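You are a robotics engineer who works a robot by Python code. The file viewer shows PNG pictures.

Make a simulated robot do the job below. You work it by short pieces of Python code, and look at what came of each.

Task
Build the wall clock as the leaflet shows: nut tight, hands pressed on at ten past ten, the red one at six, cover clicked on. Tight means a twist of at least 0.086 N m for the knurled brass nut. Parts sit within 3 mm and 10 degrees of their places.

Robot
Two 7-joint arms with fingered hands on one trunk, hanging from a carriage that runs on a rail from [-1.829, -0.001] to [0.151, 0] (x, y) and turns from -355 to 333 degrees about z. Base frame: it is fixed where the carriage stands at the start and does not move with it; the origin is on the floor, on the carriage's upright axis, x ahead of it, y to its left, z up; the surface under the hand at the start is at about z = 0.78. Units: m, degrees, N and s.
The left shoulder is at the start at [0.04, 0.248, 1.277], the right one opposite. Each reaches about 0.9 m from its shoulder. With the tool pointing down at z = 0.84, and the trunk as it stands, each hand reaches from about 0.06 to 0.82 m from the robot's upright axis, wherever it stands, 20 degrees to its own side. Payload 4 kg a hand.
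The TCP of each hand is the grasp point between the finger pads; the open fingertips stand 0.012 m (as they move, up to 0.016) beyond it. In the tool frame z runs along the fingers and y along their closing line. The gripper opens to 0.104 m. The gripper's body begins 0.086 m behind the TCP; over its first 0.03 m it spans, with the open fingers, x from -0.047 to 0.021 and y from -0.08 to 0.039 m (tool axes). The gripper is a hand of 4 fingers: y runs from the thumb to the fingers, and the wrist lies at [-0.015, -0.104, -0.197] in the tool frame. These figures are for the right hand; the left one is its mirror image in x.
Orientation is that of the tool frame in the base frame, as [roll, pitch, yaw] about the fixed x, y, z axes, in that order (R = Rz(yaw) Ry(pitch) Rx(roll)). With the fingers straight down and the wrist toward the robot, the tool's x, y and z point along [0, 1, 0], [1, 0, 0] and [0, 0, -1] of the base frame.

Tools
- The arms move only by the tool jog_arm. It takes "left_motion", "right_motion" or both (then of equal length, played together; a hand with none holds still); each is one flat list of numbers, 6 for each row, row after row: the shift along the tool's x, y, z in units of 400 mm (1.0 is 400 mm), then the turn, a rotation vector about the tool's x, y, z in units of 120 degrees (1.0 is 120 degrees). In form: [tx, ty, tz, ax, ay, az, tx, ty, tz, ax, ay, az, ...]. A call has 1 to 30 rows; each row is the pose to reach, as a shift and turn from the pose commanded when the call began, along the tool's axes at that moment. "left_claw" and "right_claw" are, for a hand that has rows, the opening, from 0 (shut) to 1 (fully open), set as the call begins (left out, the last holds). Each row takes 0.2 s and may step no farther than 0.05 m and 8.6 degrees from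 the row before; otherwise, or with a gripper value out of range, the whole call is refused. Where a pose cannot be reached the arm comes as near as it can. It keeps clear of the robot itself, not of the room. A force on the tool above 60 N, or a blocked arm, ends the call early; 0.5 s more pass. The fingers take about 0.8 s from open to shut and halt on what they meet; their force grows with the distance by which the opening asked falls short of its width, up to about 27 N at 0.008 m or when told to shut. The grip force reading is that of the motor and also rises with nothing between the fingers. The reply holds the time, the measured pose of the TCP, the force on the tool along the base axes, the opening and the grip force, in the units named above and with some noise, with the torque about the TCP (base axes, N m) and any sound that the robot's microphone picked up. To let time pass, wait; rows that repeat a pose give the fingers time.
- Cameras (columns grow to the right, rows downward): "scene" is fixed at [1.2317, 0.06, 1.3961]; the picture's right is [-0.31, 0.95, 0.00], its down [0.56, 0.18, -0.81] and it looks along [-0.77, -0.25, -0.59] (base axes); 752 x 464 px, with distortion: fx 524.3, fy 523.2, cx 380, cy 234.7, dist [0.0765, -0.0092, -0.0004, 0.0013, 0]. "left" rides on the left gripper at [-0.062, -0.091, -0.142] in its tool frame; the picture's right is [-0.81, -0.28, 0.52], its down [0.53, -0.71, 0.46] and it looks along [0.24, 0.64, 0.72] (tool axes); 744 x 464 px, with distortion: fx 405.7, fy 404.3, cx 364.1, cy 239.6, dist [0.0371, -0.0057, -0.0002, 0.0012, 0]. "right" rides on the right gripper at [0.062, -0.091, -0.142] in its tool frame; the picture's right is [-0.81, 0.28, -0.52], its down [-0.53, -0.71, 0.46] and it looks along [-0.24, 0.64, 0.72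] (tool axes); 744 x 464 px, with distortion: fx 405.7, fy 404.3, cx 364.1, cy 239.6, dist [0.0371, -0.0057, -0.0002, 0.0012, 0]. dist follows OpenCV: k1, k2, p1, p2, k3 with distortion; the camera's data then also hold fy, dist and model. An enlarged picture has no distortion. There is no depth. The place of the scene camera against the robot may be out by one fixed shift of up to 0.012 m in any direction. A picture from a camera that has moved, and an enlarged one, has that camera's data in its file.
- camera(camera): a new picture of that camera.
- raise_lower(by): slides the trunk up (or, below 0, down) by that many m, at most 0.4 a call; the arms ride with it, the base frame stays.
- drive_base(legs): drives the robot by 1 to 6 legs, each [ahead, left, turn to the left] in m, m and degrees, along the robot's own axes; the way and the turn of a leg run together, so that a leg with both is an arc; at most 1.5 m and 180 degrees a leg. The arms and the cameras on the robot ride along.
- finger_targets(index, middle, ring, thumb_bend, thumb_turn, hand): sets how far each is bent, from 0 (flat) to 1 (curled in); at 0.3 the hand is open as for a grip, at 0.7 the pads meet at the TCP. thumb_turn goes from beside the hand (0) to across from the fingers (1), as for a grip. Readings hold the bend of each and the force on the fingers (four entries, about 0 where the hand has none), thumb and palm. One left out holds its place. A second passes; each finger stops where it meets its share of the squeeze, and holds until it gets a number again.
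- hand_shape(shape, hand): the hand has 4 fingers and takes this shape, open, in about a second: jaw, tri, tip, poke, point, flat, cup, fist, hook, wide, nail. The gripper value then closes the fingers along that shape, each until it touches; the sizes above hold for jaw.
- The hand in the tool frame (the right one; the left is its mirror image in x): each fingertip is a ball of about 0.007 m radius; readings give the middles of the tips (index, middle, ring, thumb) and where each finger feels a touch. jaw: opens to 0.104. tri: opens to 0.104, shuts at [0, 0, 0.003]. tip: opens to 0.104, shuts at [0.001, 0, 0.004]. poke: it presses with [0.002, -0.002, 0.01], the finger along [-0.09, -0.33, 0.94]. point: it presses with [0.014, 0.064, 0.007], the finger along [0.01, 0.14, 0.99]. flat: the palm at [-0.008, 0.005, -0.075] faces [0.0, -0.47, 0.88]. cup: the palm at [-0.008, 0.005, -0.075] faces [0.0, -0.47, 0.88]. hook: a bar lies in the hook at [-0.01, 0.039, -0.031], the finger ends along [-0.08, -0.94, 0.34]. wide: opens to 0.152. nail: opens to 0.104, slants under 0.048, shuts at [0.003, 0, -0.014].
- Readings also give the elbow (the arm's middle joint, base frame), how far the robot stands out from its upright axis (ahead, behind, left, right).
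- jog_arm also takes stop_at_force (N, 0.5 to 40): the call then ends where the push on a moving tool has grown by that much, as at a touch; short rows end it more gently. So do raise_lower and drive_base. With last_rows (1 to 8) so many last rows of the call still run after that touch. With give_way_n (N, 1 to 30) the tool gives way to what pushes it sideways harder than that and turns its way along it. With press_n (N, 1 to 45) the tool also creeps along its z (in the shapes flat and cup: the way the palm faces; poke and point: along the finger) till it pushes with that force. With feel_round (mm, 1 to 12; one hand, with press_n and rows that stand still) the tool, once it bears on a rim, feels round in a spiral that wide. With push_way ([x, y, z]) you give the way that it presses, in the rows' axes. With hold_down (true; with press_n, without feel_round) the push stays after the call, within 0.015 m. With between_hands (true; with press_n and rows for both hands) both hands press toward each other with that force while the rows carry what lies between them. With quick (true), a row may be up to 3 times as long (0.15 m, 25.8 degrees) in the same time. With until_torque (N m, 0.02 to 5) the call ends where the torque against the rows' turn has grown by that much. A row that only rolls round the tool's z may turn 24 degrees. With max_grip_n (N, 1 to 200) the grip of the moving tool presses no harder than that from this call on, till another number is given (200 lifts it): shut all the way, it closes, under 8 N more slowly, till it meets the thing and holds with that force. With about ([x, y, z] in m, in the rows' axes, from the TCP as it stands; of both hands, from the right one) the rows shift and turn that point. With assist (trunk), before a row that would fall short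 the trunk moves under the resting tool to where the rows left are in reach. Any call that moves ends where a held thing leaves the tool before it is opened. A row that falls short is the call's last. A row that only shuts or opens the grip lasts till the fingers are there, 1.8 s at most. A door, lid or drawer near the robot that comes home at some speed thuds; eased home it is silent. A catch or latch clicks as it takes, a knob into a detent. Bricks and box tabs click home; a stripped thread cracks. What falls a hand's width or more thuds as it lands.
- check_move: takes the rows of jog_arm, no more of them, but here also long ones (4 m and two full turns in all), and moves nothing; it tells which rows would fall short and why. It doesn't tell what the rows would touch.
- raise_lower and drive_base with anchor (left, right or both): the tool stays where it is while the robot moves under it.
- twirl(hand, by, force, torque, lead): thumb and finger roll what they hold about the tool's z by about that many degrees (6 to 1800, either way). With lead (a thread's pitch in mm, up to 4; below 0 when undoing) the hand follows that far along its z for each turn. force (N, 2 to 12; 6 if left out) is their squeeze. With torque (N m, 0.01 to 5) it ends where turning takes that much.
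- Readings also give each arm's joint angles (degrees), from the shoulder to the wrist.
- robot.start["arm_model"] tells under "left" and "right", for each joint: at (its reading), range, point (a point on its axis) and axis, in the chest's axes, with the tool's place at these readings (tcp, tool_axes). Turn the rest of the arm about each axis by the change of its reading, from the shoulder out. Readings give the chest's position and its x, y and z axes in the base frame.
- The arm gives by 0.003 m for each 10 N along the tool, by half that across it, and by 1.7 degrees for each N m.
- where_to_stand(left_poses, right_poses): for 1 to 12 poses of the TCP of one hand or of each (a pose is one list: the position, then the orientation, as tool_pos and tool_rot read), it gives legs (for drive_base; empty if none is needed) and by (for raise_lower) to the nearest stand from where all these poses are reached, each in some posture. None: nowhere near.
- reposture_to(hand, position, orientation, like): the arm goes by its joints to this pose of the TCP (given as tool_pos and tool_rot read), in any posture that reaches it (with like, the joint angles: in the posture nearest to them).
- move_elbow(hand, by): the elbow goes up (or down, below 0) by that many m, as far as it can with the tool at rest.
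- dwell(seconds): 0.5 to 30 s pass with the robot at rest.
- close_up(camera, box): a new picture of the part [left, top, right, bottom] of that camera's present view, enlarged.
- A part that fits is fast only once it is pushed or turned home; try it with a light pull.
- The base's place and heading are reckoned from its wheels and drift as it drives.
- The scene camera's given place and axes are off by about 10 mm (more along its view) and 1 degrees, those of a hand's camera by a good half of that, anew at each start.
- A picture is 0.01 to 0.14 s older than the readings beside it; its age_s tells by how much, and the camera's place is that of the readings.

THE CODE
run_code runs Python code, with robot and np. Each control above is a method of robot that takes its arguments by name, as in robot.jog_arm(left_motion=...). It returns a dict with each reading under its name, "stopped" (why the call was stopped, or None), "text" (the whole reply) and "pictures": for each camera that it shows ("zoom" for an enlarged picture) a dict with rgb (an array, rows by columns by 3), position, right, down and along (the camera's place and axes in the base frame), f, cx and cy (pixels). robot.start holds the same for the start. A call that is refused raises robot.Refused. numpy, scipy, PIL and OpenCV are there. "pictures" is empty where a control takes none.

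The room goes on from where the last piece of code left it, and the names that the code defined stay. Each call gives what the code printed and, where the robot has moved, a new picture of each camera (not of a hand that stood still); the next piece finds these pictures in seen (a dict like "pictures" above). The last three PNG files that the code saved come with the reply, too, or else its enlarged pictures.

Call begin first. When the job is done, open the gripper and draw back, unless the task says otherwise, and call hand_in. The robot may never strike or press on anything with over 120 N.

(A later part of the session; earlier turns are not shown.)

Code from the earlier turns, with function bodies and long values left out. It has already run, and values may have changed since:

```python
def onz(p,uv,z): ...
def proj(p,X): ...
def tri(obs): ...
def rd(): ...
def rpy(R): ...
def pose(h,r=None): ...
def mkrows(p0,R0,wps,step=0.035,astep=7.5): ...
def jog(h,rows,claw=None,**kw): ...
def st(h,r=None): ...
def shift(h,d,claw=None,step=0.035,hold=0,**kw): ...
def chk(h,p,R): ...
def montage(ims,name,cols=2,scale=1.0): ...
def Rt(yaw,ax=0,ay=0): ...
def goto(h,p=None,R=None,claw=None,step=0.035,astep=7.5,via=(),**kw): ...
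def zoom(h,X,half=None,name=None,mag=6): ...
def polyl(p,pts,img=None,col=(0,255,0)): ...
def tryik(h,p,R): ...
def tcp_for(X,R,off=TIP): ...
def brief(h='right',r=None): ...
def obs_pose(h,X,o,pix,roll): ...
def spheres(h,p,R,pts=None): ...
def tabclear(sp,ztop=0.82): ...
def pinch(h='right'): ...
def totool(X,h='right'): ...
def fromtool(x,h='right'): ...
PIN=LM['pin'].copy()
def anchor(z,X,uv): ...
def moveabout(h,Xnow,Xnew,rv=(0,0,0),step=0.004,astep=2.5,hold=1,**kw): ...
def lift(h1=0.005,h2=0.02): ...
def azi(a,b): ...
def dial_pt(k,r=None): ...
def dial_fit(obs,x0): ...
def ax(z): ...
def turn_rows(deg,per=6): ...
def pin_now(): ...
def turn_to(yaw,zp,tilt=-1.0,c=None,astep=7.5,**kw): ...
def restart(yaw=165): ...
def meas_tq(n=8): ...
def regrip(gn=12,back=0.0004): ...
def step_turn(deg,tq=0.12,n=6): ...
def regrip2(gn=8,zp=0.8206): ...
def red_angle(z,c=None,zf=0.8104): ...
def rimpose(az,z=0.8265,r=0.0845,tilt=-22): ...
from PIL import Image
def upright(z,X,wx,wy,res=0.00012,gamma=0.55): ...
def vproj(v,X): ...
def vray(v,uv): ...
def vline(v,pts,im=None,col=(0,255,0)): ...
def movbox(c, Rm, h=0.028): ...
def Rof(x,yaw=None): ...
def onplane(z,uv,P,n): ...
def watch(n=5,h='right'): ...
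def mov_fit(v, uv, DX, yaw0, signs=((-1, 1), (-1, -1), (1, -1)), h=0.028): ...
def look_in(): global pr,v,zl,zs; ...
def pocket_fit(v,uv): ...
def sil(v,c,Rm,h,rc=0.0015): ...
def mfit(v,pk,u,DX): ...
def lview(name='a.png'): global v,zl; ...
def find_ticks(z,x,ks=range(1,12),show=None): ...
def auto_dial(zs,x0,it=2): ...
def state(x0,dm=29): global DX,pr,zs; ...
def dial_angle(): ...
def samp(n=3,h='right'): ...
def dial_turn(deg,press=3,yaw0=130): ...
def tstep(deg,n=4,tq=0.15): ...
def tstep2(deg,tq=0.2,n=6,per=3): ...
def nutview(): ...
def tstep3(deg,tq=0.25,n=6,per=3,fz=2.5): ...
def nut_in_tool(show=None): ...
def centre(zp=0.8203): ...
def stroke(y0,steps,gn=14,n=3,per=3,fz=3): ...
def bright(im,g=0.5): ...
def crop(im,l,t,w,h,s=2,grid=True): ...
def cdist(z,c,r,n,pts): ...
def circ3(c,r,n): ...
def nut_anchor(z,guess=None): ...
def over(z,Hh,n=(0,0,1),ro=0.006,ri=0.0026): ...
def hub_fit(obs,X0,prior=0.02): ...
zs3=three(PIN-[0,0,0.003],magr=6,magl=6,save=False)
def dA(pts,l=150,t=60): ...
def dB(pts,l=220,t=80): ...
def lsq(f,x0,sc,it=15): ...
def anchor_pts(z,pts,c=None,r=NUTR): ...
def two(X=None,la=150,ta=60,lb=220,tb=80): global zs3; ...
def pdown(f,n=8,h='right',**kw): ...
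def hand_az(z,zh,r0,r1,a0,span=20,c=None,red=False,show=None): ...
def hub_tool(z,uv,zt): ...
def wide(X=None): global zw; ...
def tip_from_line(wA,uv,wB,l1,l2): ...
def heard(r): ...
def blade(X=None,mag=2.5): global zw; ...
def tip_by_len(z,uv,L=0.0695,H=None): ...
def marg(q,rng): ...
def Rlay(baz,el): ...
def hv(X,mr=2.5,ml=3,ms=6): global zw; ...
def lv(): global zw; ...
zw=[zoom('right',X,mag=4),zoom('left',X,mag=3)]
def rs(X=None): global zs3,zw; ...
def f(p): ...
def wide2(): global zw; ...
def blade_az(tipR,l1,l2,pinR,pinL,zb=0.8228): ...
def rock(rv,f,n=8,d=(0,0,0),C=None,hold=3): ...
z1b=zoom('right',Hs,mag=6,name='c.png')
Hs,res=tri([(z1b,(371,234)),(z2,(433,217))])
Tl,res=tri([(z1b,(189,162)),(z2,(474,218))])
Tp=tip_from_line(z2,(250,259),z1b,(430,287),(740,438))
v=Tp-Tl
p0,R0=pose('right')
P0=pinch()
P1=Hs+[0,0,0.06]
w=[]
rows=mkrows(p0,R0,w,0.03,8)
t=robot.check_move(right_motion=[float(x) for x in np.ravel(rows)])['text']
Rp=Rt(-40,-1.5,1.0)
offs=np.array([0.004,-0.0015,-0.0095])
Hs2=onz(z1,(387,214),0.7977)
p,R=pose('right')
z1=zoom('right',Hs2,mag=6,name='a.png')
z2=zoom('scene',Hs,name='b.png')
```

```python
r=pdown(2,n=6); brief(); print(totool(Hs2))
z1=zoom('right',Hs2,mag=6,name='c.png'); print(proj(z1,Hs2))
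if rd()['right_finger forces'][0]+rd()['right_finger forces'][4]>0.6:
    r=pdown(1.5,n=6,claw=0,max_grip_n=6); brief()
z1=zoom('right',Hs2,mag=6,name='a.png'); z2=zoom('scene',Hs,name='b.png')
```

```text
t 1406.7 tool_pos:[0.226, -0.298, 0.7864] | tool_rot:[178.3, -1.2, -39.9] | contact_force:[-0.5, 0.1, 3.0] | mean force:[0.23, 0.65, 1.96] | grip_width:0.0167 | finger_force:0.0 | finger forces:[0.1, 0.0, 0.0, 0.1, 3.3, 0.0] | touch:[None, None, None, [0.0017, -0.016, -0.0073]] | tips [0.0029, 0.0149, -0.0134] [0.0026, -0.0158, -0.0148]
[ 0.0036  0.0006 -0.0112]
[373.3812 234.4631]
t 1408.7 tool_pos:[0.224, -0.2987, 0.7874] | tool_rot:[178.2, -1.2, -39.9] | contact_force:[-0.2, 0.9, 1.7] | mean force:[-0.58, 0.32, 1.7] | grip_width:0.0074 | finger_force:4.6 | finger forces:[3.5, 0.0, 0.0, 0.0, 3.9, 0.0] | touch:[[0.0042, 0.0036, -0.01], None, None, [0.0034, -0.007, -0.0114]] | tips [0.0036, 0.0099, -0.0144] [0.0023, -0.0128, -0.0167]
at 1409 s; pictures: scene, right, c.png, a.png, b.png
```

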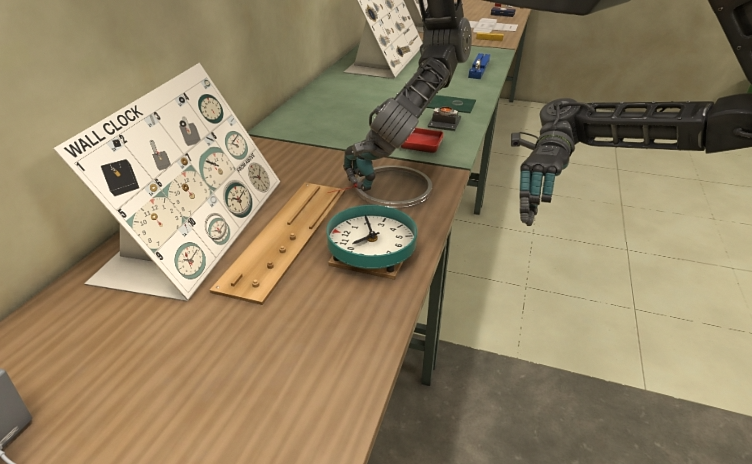

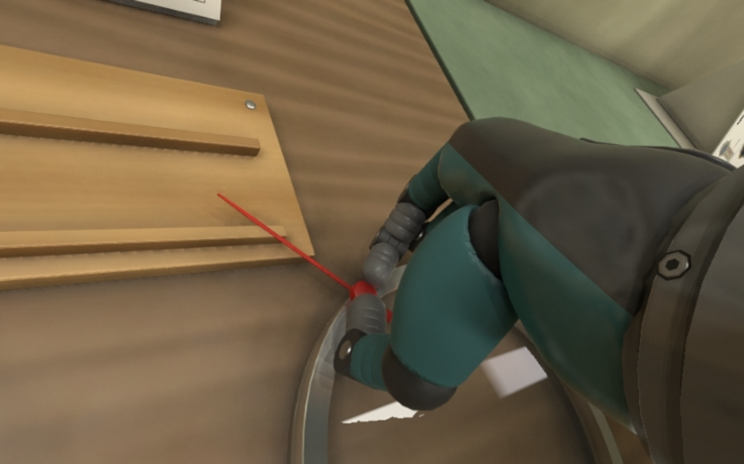

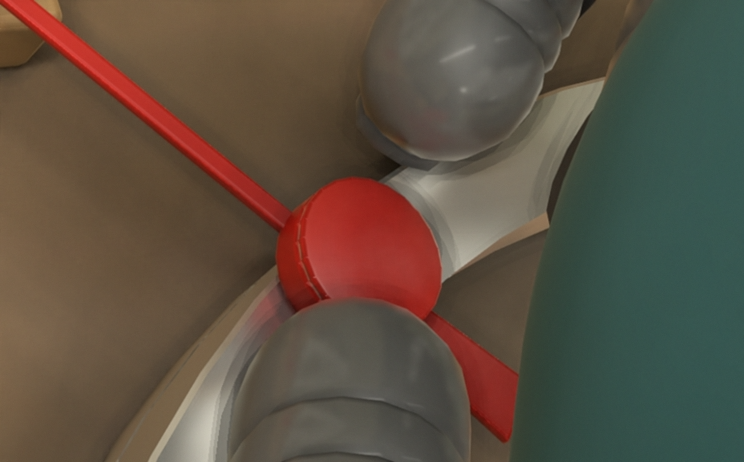

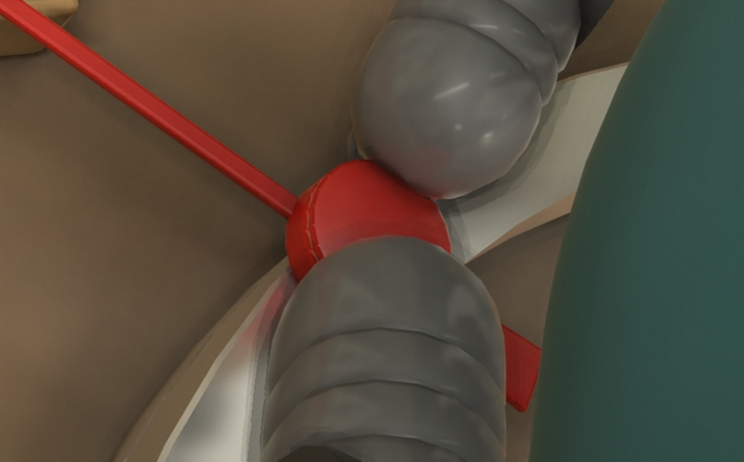

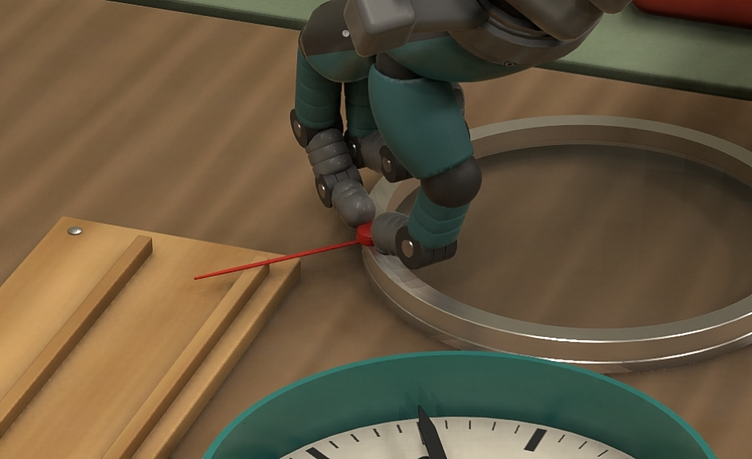

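```python
r=shift('right',(0,0,0.004),step=0.0006,hold=2); brief()
z1=zoom('right',fromtool((0.004,-0.0015,-0.009)),mag=6,name='a.png'); z2=zoom('scene',Hs,name='b.png')
```

```text
t 1410.6 tool_pos:[0.2255, -0.2997, 0.7909] | tool_rot:[178.2, -1.2, -39.9] | contact_force:[-0.7, 0.6, 0.3] | mean force:[0.27, 0.06, 0.26] | grip_width:0.0055 | finger_force:6.0 | finger forces:[5.0, 0.0, 0.1, 0.0, 5.0, 0.0] | touch:[[0.0037, 0.0044, -0.0084], None, None, [0.0057, -0.0079, -0.009]] | tips [0.0036, 0.009, -0.0133] [0.0032, -0.0119, -0.0152]
at 1411 s; pictures: scene, right, a.png, b.png
```

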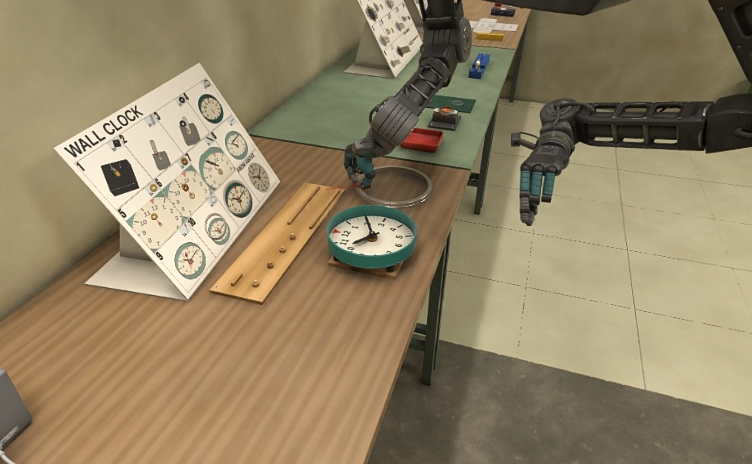

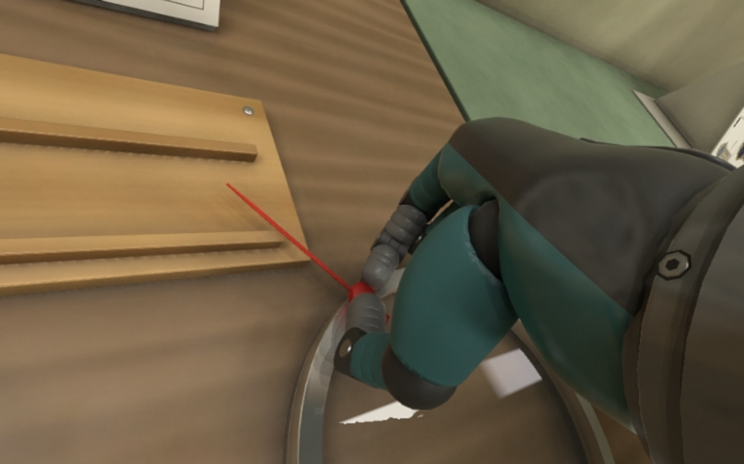

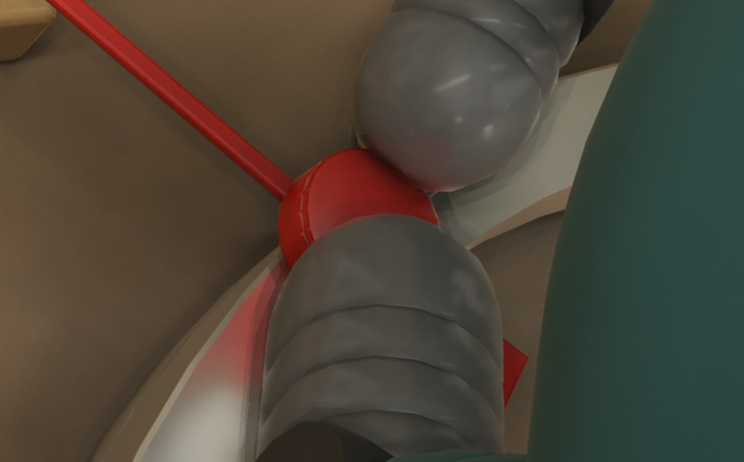

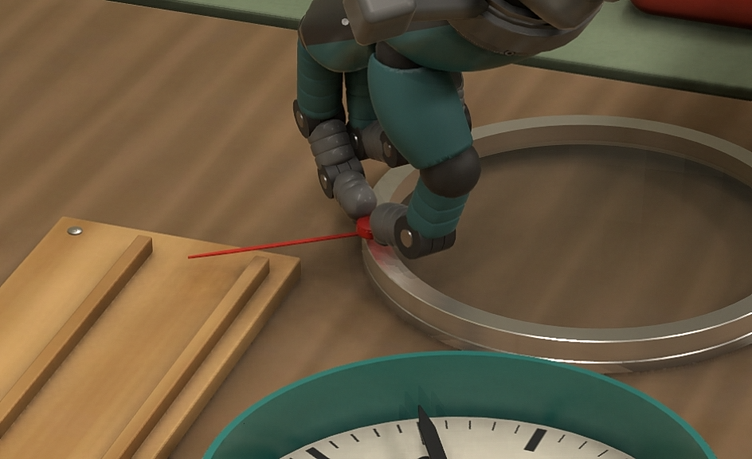

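```python
r=shift('right',(0,0,0.065),step=0.01); 
HS=np.array([0.0047,-0.0017,-0.0085])
p0,R0=pose('right'); H0=fromtool(HS); H1=np.r_[PIN[:2],0.865]
w=[]
for s in np.linspace(0,1,25)[1:]:
    Ri=Rt(-40+(95+40)*s,-1.5,0); w.append((tcp_for(H0+(H1-H0)*s+[0,0,0.008*np.sin(np.pi*s)],Ri,HS),Ri))
rows=mkrows(p0,R0,w,0.03,8); print(len(rows))
t=robot.check_move(right_motion=[float(x) for x in np.ravel(rows)])['text']; print(t)
if t.startswith('every'):
    r=jog('right',rows); brief(); st('right')
pr,Rr=pose('right'); sr=spheres('right',pr-[0,0,0.03],Rr)
for o in [(0.53,0.03,0.90),(0.47,0.04,0.90),(0.40,0.04,0.90)]:
  for roll in (35,60):
    pL,RL=obs_pose('left',PIN,o,(560,170),roll)
    sl=spheres('left',pL,RL); d=min(np.linalg.norm(a-b)-ra-rb for a,ra in sr for b,rb in sl)
    print(o,roll,pL,rpy(RL),round(d,3),round(tabclear(sl),3)); tryik('left',pL,RL)
```

```text
24
every row is in reach
right fingertips at the last pose, as now bent (base frame): [[0.454, -0.196, 0.87], [0.443, -0.21, 0.914], [0.442, -0.226, 0.922], [0.433, -0.198, 0.871]]
t 1417.7 tool_pos:[0.4445, -0.1999, 0.854] | tool_rot:[178.6, 0.0, 95.1] | contact_force:[0.3, -0.4, -0.8] | grip_width:0.0054 | finger_force:5.8 | finger forces:[4.7, 0.1, 0.0, 0.0, 4.7, 0.1] | touch:[[0.0032, 0.004, -0.0081], None, None, [0.0053, -0.0073, -0.0083]] | tips [0.0036, 0.009, -0.0133] [0.0032, -0.0119, -0.0152]
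right t 1417.7 pos [0.4445, -0.1999, 0.854] rot [178.6, 0.0, 95.1] F [0.3, -0.4, -0.8] w 0.0054 gf 5.8 ff [4.7, 0.1, 0.0, 0.0, 4.7, 0.1] q [5.7, 32.0, -55.0, 116.7, 4.8, -58.1, 29.4]
(0.53, 0.03, 0.9) 35 [ 0.5702 -0.1371  0.8553] [140.3152  -5.3889  -9.4824] 0.059 0.029
left [  9.  42. -47.  89. -41.  33.  63.] 0.0 0.0 elbow [0.4591 0.3413 1.0999] wrist [0.6111 0.0652 0.9414]
(0.53, 0.03, 0.9) 60 [ 0.5587 -0.1452  0.8954] [136.4821 -29.0881 -15.4584] 0.055 0.066
left [  66.   48. -125.   96. -127.  -40.  154.] 0.0 0.0 elbow [0.5972 0.2902 1.2359] wrist [0.5943 0.0644 0.9648]
(0.47, 0.04, 0.9) 35 [ 0.551  -0.1113  0.8545] [140.6286  -5.4542   5.0582] 0.063 0.058
left [  29.   56.  -87.  101. -123.  -23.  161.] 0.0 0.0 elbow [0.5197 0.364  1.1683] wrist [0.5396 0.0943 0.9418]
(0.47, 0.04, 0.9) 60 [ 0.5418 -0.1223  0.8945] [136.8451 -29.1202  -1.0647] 0.055 0.094
left [  30.   58.  -87.  107. -123.  -26.  136.] 0.0 0.0 elbow [0.5215 0.371  1.1773] wrist [0.5236 0.0891 0.9651]
(0.4, 0.04, 0.9) 35 [ 0.5216 -0.0813  0.8548] [140.4911  -5.4256  21.9982] 0.074 0.063
left [ 12.  57. -78. 110. -90. -34. 123.] 0.0 0.0 elbow [0.4756 0.394  1.1525] wrist [0.4507 0.1123 0.9416]
(0.4, 0.04, 0.9) 60 [ 0.516  -0.0944  0.8949] [136.6858 -29.1062  15.9397] 0.059 0.095
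left [ 13.  58. -79. 115. -93. -35.  99.] 0.0 0.0 elbow [0.4772 0.3964 1.1564] wrist [0.4369 0.1027 0.965 ]
at 1418 s; pictures: scene, right
```

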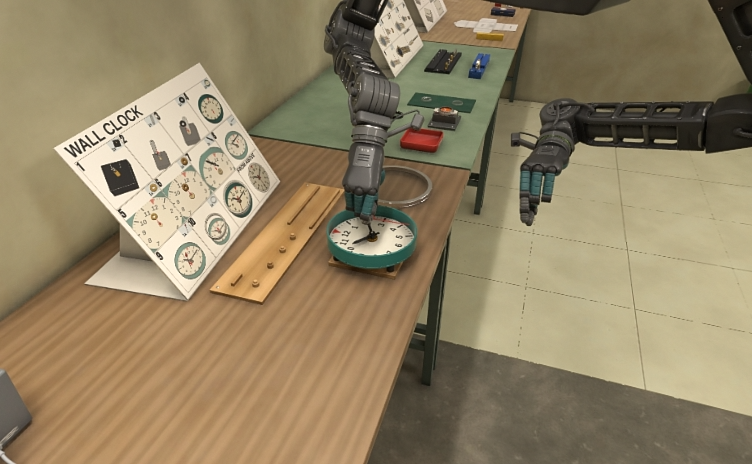

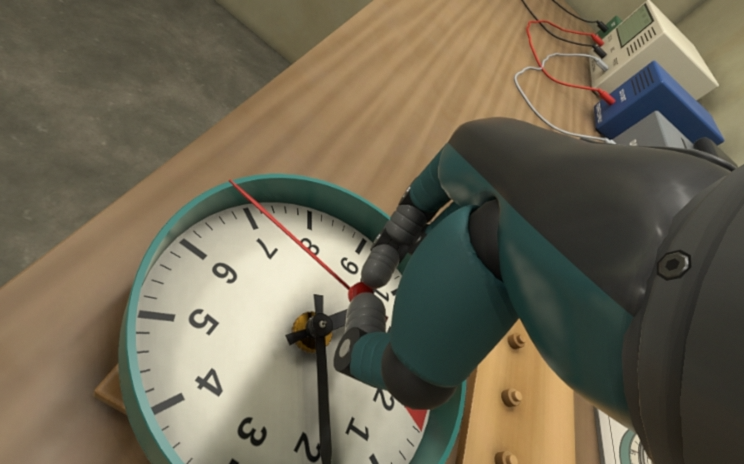

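```python
pL,RL=obs_pose('left',PIN,(0.48,0.02,0.875),(560,170),60); print(pL,rpy(RL),tabclear(spheres('left',pL,RL))); chk('left',pL,RL)
goto('left',pL+[0,0.04,0.02],RL,step=0.03,astep=7); goto('left',pL,RL,step=0.015); st('left')
r=shift('right',np.r_[PIN[:2],0.842]-fromtool(HS),step=0.005,hold=1); brief()
def wide3():
    global zw
    zw=[zoom('right',PIN+[0,0.035,0.005],mag=2.2),zoom('left',PIN+[0,0.03,0.003],mag=3),zoom('scene',PIN+[0,0.02,0],mag=6)]; montage([zw[0]['rgb'],zw[1]['rgb']],'c.png'); Image.fromarray(zw[2]['rgb']).save('b.png')
two(PIN+[0,0,0.002]); wide3()
```

```text
[ 0.5426 -0.146   0.8824] [131.3979 -28.5341  -1.6616] 0.05197221901887363
every row is in reach
left fingertips at the last pose, as now bent (base frame): [[0.536, -0.164, 0.897], [0.537, -0.109, 0.914], [0.551, -0.101, 0.924], [0.552, -0.134, 0.868]]
left t 1422.0 pos [0.5435, -0.1462, 0.8829] rot [131.3, -28.7, -1.3] F [0.1, 0.7, -0.1] w 0.0323 gf 0.1 ff [0.0, 0.0, 0.0, 0.0, 0.0, 0.0] q [33.1, 52.3, -90.6, 98.2, -132.6, -32.4, 146.7]
t 1423.6 tool_pos:[0.4437, -0.2, 0.8351] | tool_rot:[178.6, -0.1, 95.0] | contact_force:[-0.7, 0.4, -0.8] | grip_width:0.0054 | finger_force:6.2 | finger forces:[4.9, 0.0, 0.0, 0.0, 4.7, 0.0] | touch:[[0.004, 0.0041, -0.0089], None, None, [0.0047, -0.0075, -0.0074]] | tips [0.0036, 0.009, -0.0133] [0.0032, -0.0119, -0.0152]
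at 1424 s; pictures: scene, right, left, a.png, c.png, b.png
```

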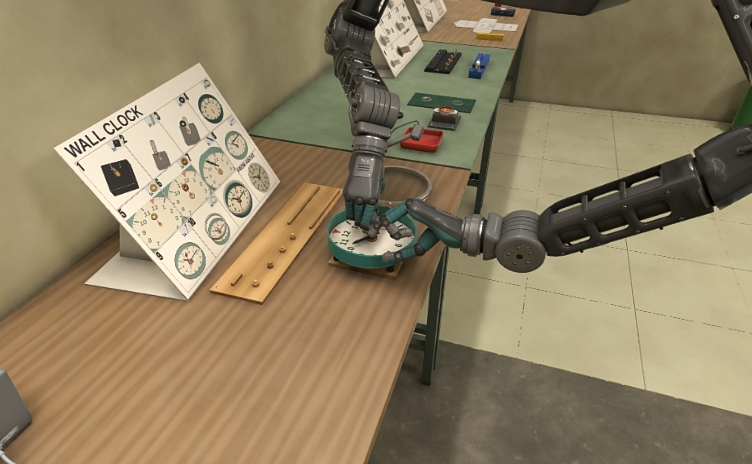

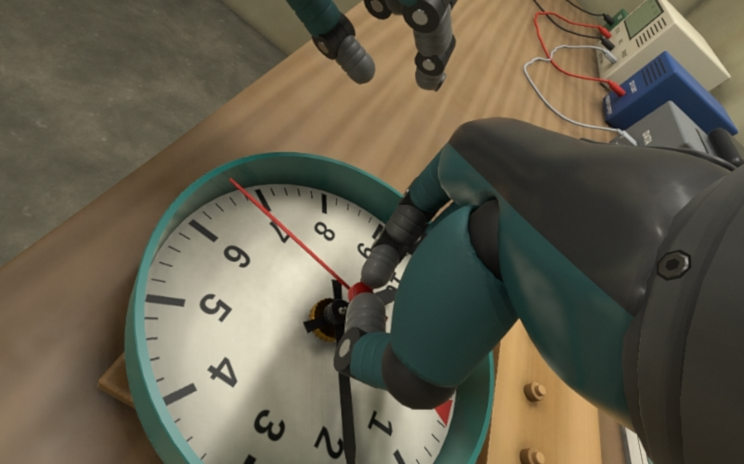

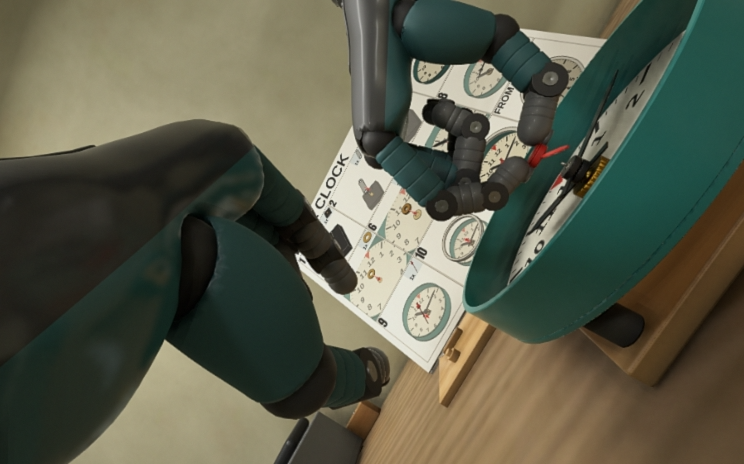

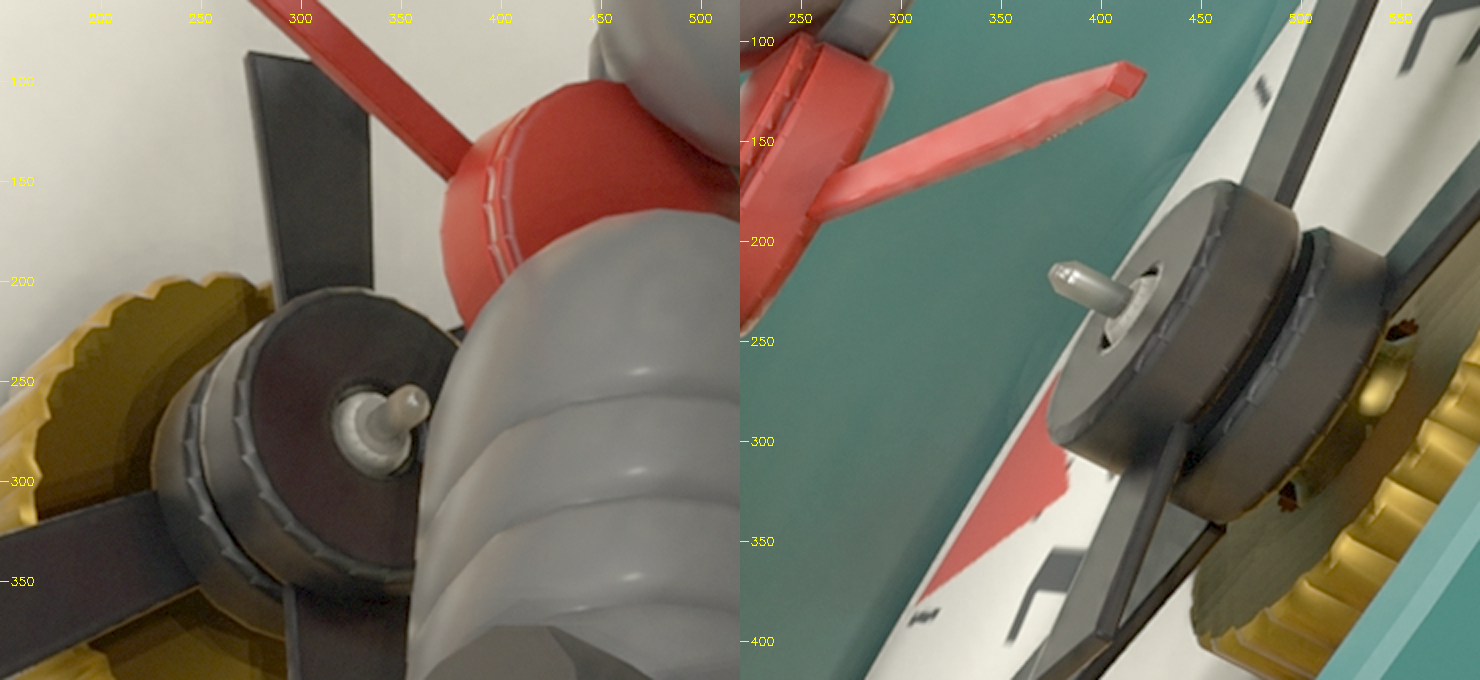

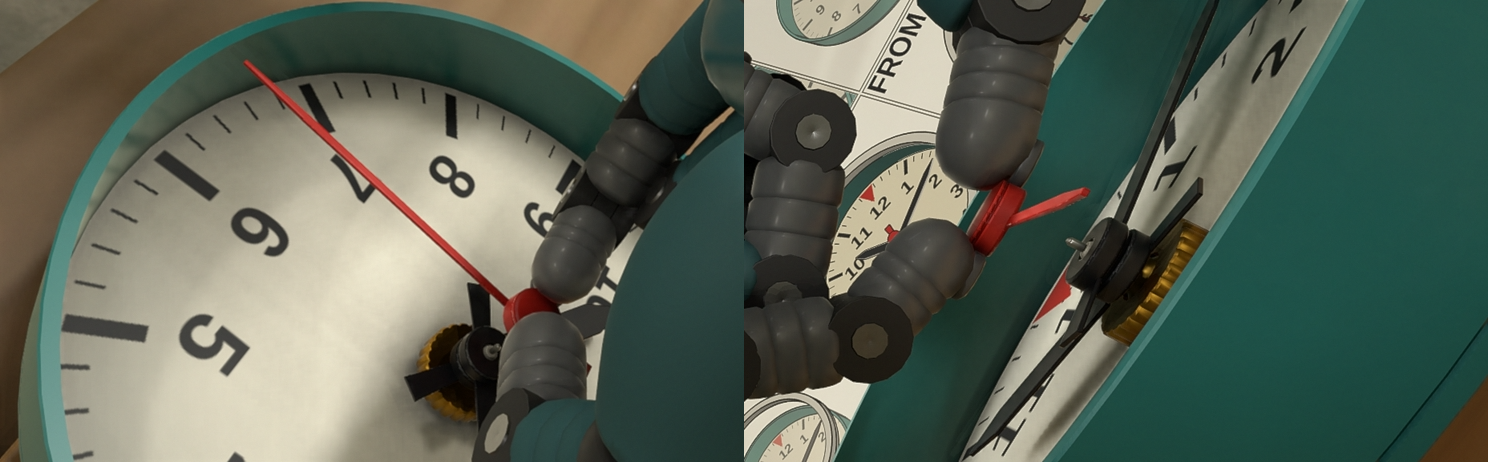

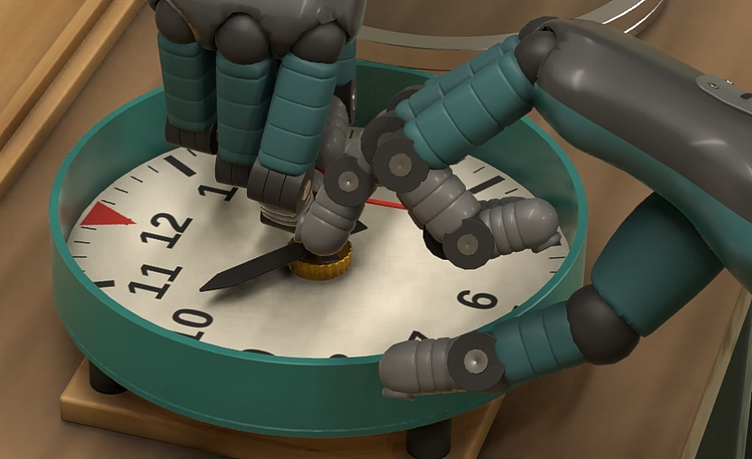

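```python
a=anchor(zw[0],PIN,(498,348)); b=anchor(zw[1],PIN,(1066-744,241))
Xt,res=tri([(a,(246,62)),(b,(1086-744,192))]); print(Xt,res,Xt-PIN)
def two2(X=None):
    global zs3
    X=PIN+[0,0,0.005] if X is None else X
    zs3=[zoom('right',X,mag=6),zoom('left',X,mag=6)]
    montage([crop(bright(zs3[0]['rgb'],0.7),190,60,370,340),crop(bright(zs3[1]['rgb'],0.7),170,70,370,340)],'a.png')
def eA(p): return dA(p,190,60)
def eB(p): return dB(p,170,70)
two2()
```

```text
[ 0.4507 -0.1207  0.8454] [0.0004627376288458931, 0.0004627376288456517] [0.0085 0.0743 0.0162]
at 1424 s; pictures: a.png
```

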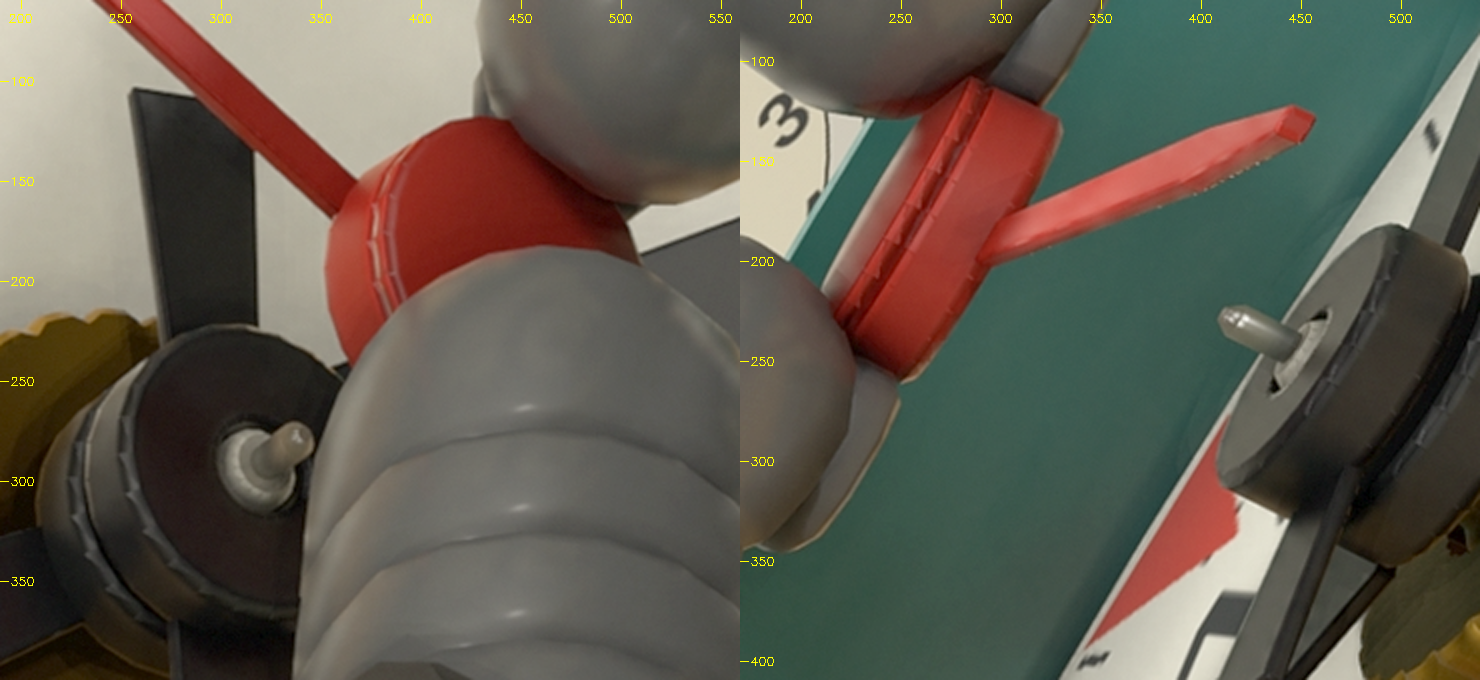

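```python
def fitred(pinR,pinL,bR,gR,bL,gL,x0=None,fix=None):
    zR=anchor(zs3[0],PIN,eA([pinR])[0]); zL=anchor(zs3[1],PIN,eB([pinL])[0])
    def f(p):
        n=np.array([p[3],p[4],1]); n/=np.linalg.norm(n); r_,h_=(p[5],p[6]) if fix is None else fix
        o=[cdist(zR,p[:3],r_,n,eA(bR)),cdist(zR,p[:3]+h_*n,r_,n,eA(gR)),cdist(zL,p[:3],r_,n,eB(bL)),cdist(zL,p[:3]+h_*n,r_,n,eB(gL))]
        return np.concatenate(o)
    x0=np.r_[fromtool(HS)-[0,0,0.003],0,0,0.006,0.0028]
    x,res=lsq(f,x0,[0.001]*3+[0.1,0.1,0.001,0.001],it=25)
    n=np.array([x[3],x[4],1]); n/=np.linalg.norm(n); r_,h_=(x[5],x[6]) if fix is None else fix
    print('bottom centre - PIN',x[:3]-PIN,'n',n,'tilt',np.degrees(np.arccos(n[2])),'r,h',r_,h_,'rms',res.std())
    ims=[]
    for z,l,t in ((zR,190,60),(zL,170,70)):
        im=bright(z['rgb'],0.7)
        for c_,rr,nn,col in ((x[:3],r_,n,(0,255,0)),(x[:3]+h_*n,r_,n,(0,255,255)),(np.r_[PIN[:2],0.8258],0.0057,(0,0,1),(255,255,0)),(np.r_[PIN[:2],0.8258],0.0019,(0,0,1),(255,255,0))):
            im=polyl(z,circ3(c_,rr,nn),im,col)
        ims.append(crop(im,l,t,370,340))
    montage(ims,'a.png')
    return x[:3],n
Cb,nh=fitred((304,435),(1221,316),[(357,178),(333,215),(325,265),(332,320),(353,368)],[(412,145),(388,185),(378,235),(383,280),(397,318)],
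 [(1061,120),(1055,150),(1030,195),(985,270),(955,320),(925,365),(905,381)],[(988,88),(970,130),(940,185),(905,245),(870,300),(848,333)])
v=Xt-Cb; print(np.linalg.norm(v),'az',np.degrees(np.arctan2(v[1],v[0])),'el',np.degrees(np.arcsin(v[2]/np.linalg.norm(v))),totool(Cb))
```

```text
bottom centre - PIN [ 0.0028 -0.0013  0.0091] n [ 0.0075 -0.1105  0.9938] tilt 6.359119548820133 r,h 0.006887135214009186 0.0032504161144293053 rms 1.0052847523033794
0.07615761519934675 az 85.70452326478794 el 5.332523590194774 [ 0.0036  0.0017 -0.0032]
at 1424 s; pictures: a.png
```

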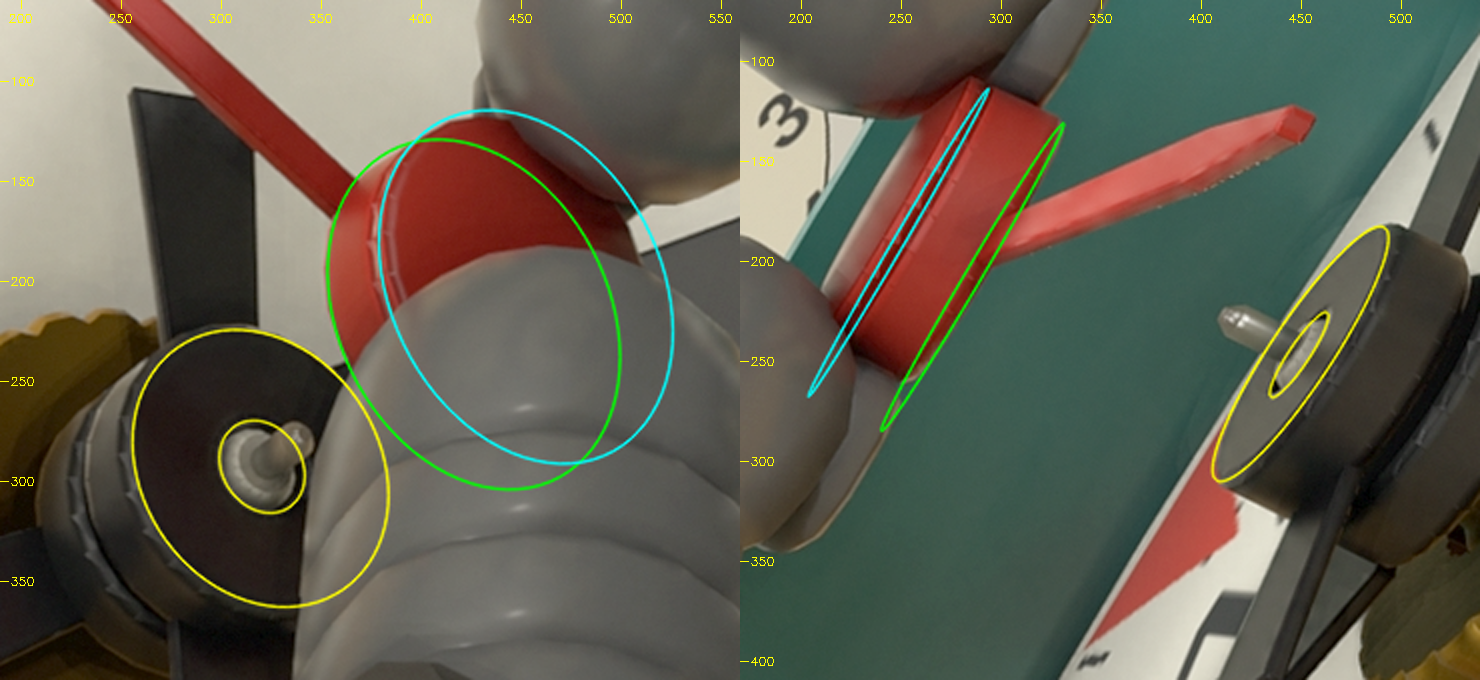

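```python
Cb,nh=fitred((304,435),(1221,316),[(357,178),(333,215),(325,265),(332,320),(353,368)],[(412,145),(388,185),(378,235),(383,280),(397,318)],
 [(1061,120),(1055,150),(1030,195),(985,270),(955,320),(925,365),(905,381)],[(988,88),(970,130),(940,185),(905,245),(870,300),(848,333)],fix=(0.006,0.003))
v=Xt-Cb; print(np.linalg.norm(v),'az',np.degrees(np.arctan2(v[1],v[0])),'el',np.degrees(np.arcsin(v[2]/np.linalg.norm(v))),totool(Cb))
```

```text
bottom centre - PIN [ 0.0023 -0.0004  0.0093] n [ 0.0174 -0.1219  0.9924] tilt 7.075325916324599 r,h 0.006 0.003 rms 1.8376381225366483
0.07529116151986594 az 85.23578476400458 el 5.272256816986307 [ 0.0045  0.0012 -0.0033]
at 1424 s; pictures: a.png
```

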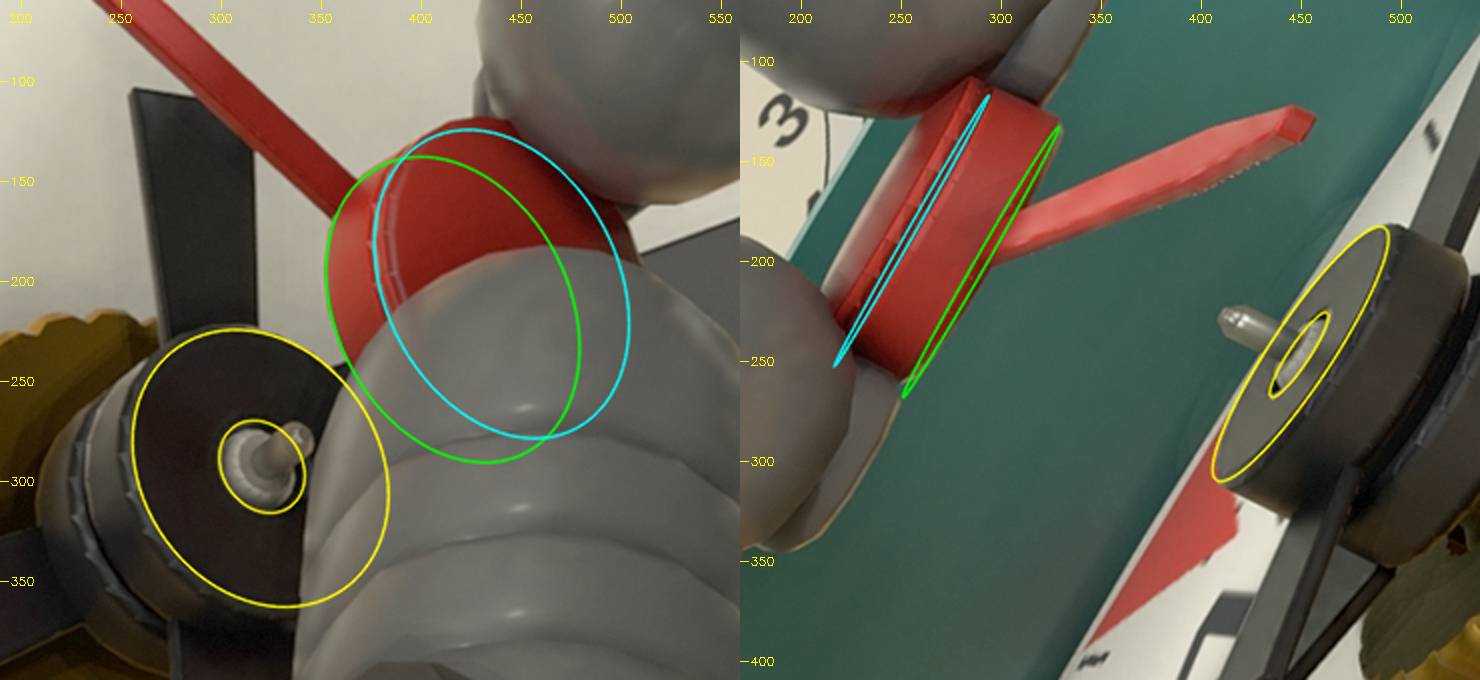

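```python
HB=totool(Cb)
r=moveabout('right',Cb,PIN+[0,0,0.0025],(-5.0,-0.3,3),step=0.0015,astep=1.2,hold=2); brief(); print(fromtool(HB)-PIN)
two2(PIN+[0,0,0.002]); wide3()
```

```text
t 1425.0 tool_pos:[0.4426, -0.1998, 0.8295] | tool_rot:[178.9, 4.8, 98.0] | contact_force:[0.0, -0.4, -0.1] | mean force:[-0.12, 0.0, 0.43] | grip_width:0.0055 | finger_force:2.9 | finger forces:[1.8, 0.1, 0.0, 0.0, 2.0, 0.0] | touch:[[0.004, 0.0038, -0.0083], None, None, [0.0053, -0.0066, -0.009]] | tips [0.0036, 0.009, -0.0133] [0.0041, -0.0123, -0.0151]
[0.0009 0.0001 0.0033]
at 1425 s; pictures: scene, right, a.png, c.png, b.png
```

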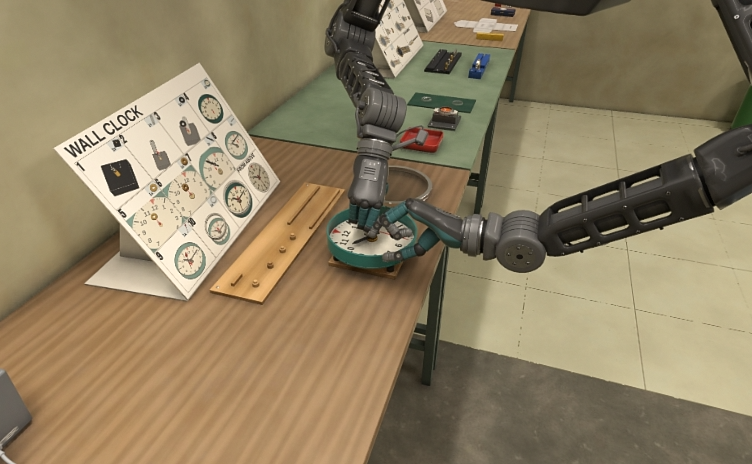

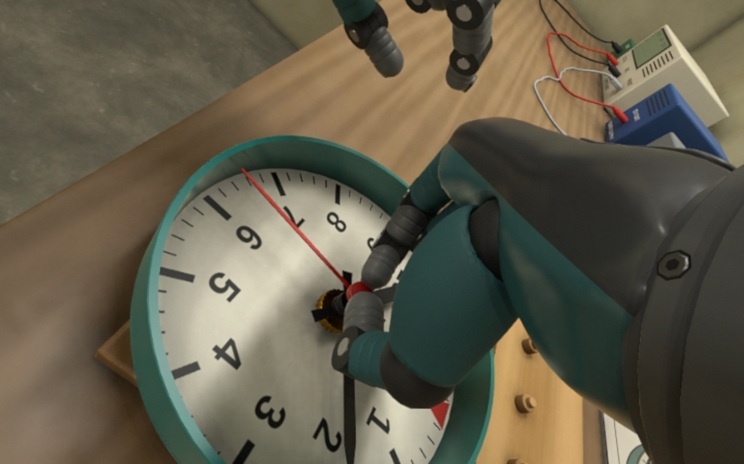

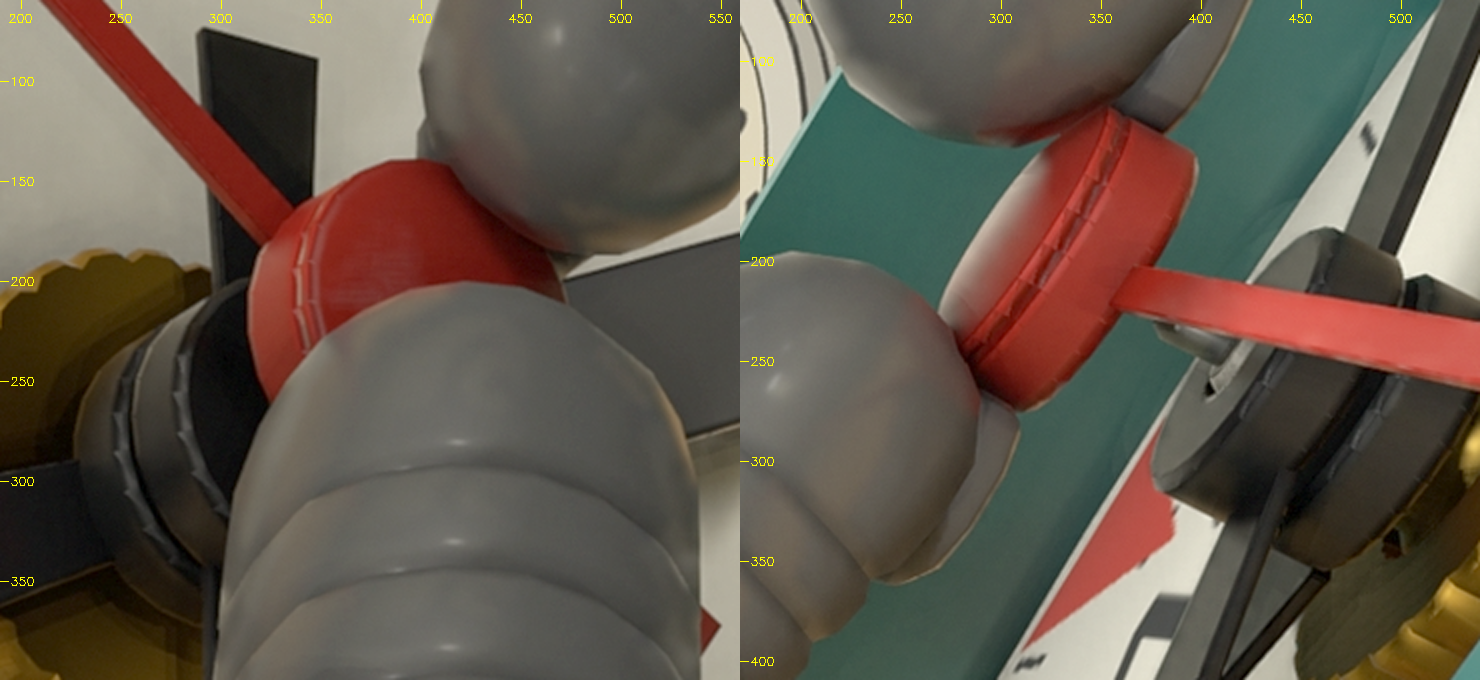

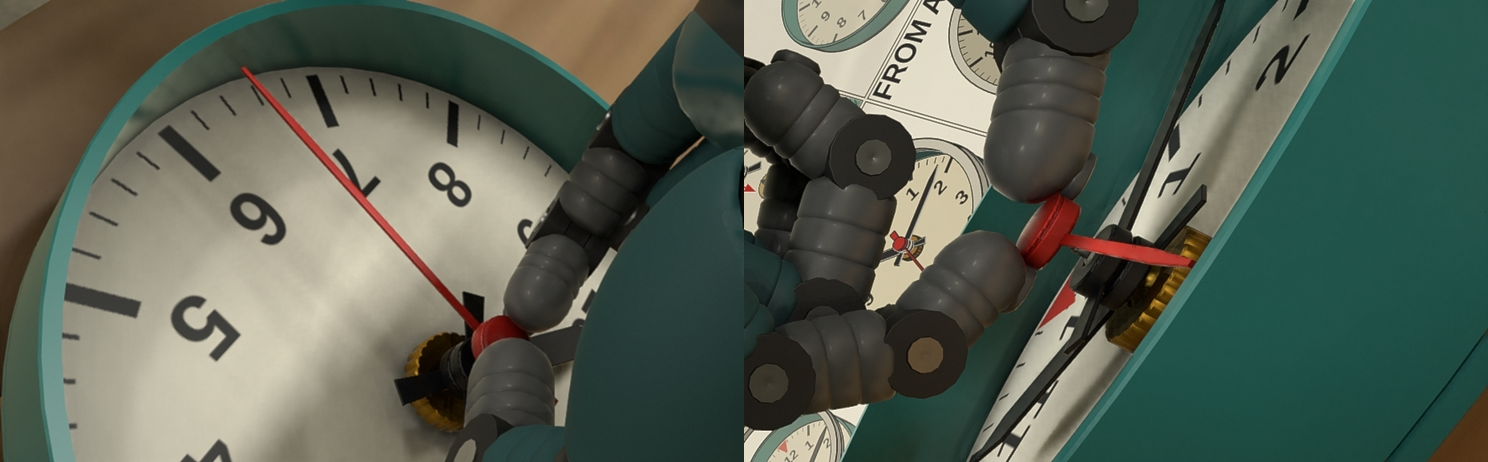

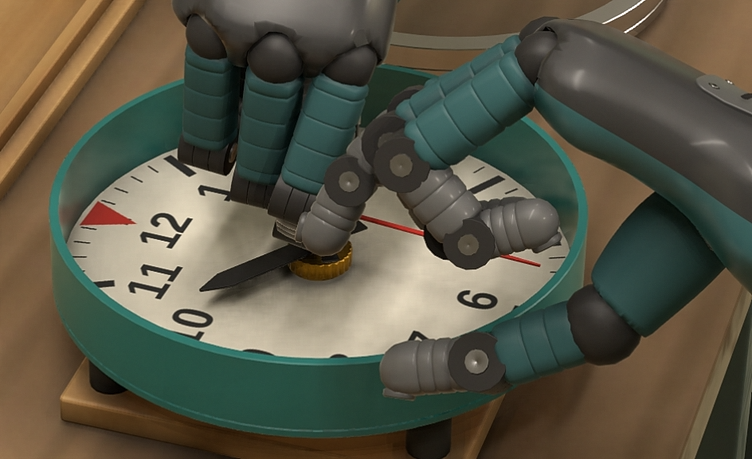

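```python
samp(3); brief()
two2(PIN+[0,0,0.002]); wide3()
```

```text
1425.5 [0.03, -0.15, -0.41] [-0.01, -0.04, -0.01] [1.9, 0.0, 0.0, 0.0, 2.1, 0.1] [[0.0043, 0.0041, -0.0081], None, None, [0.0048, -0.0072, -0.0087]] [0.4427, -0.1998, 0.8296]
   1426.0 [0.16, -0.25, -0.12] [0.02, -0.01, 0.0] [2.0, 0.1, 0.0, 0.1, 2.1, 0.0] [[0.0041, 0.0042, -0.0081], None, None, [0.0055, -0.0076, -0.0088]] [0.4428, -0.1998, 0.8296]
   1426.5 [0.22, 0.18, 0.03] [-0.04, -0.01, -0.01] [1.9, 0.0, 0.1, 0.1, 2.0, 0.1] [[0.0043, 0.0047, -0.0081], None, None, [0.0052, -0.007, -0.0092]] [0.4428, -0.1998, 0.8296]
t 1426.5 tool_pos:[0.4428, -0.1998, 0.8296] | tool_rot:[178.9, 4.8, 98.0] | contact_force:[-0.5, 0.3, -0.5] | mean force:[0.22, 0.18, 0.03] | grip_width:0.0055 | finger_force:3.1 | finger forces:[1.9, 0.0, 0.1, 0.1, 2.0, 0.1] | touch:[[0.0043, 0.0047, -0.0081], None, None, [0.0052, -0.007, -0.0092]] | tips [0.0036, 0.009, -0.0133] [0.0041, -0.0123, -0.0151]
at 1427 s; pictures: scene, a.png, c.png, b.png
```

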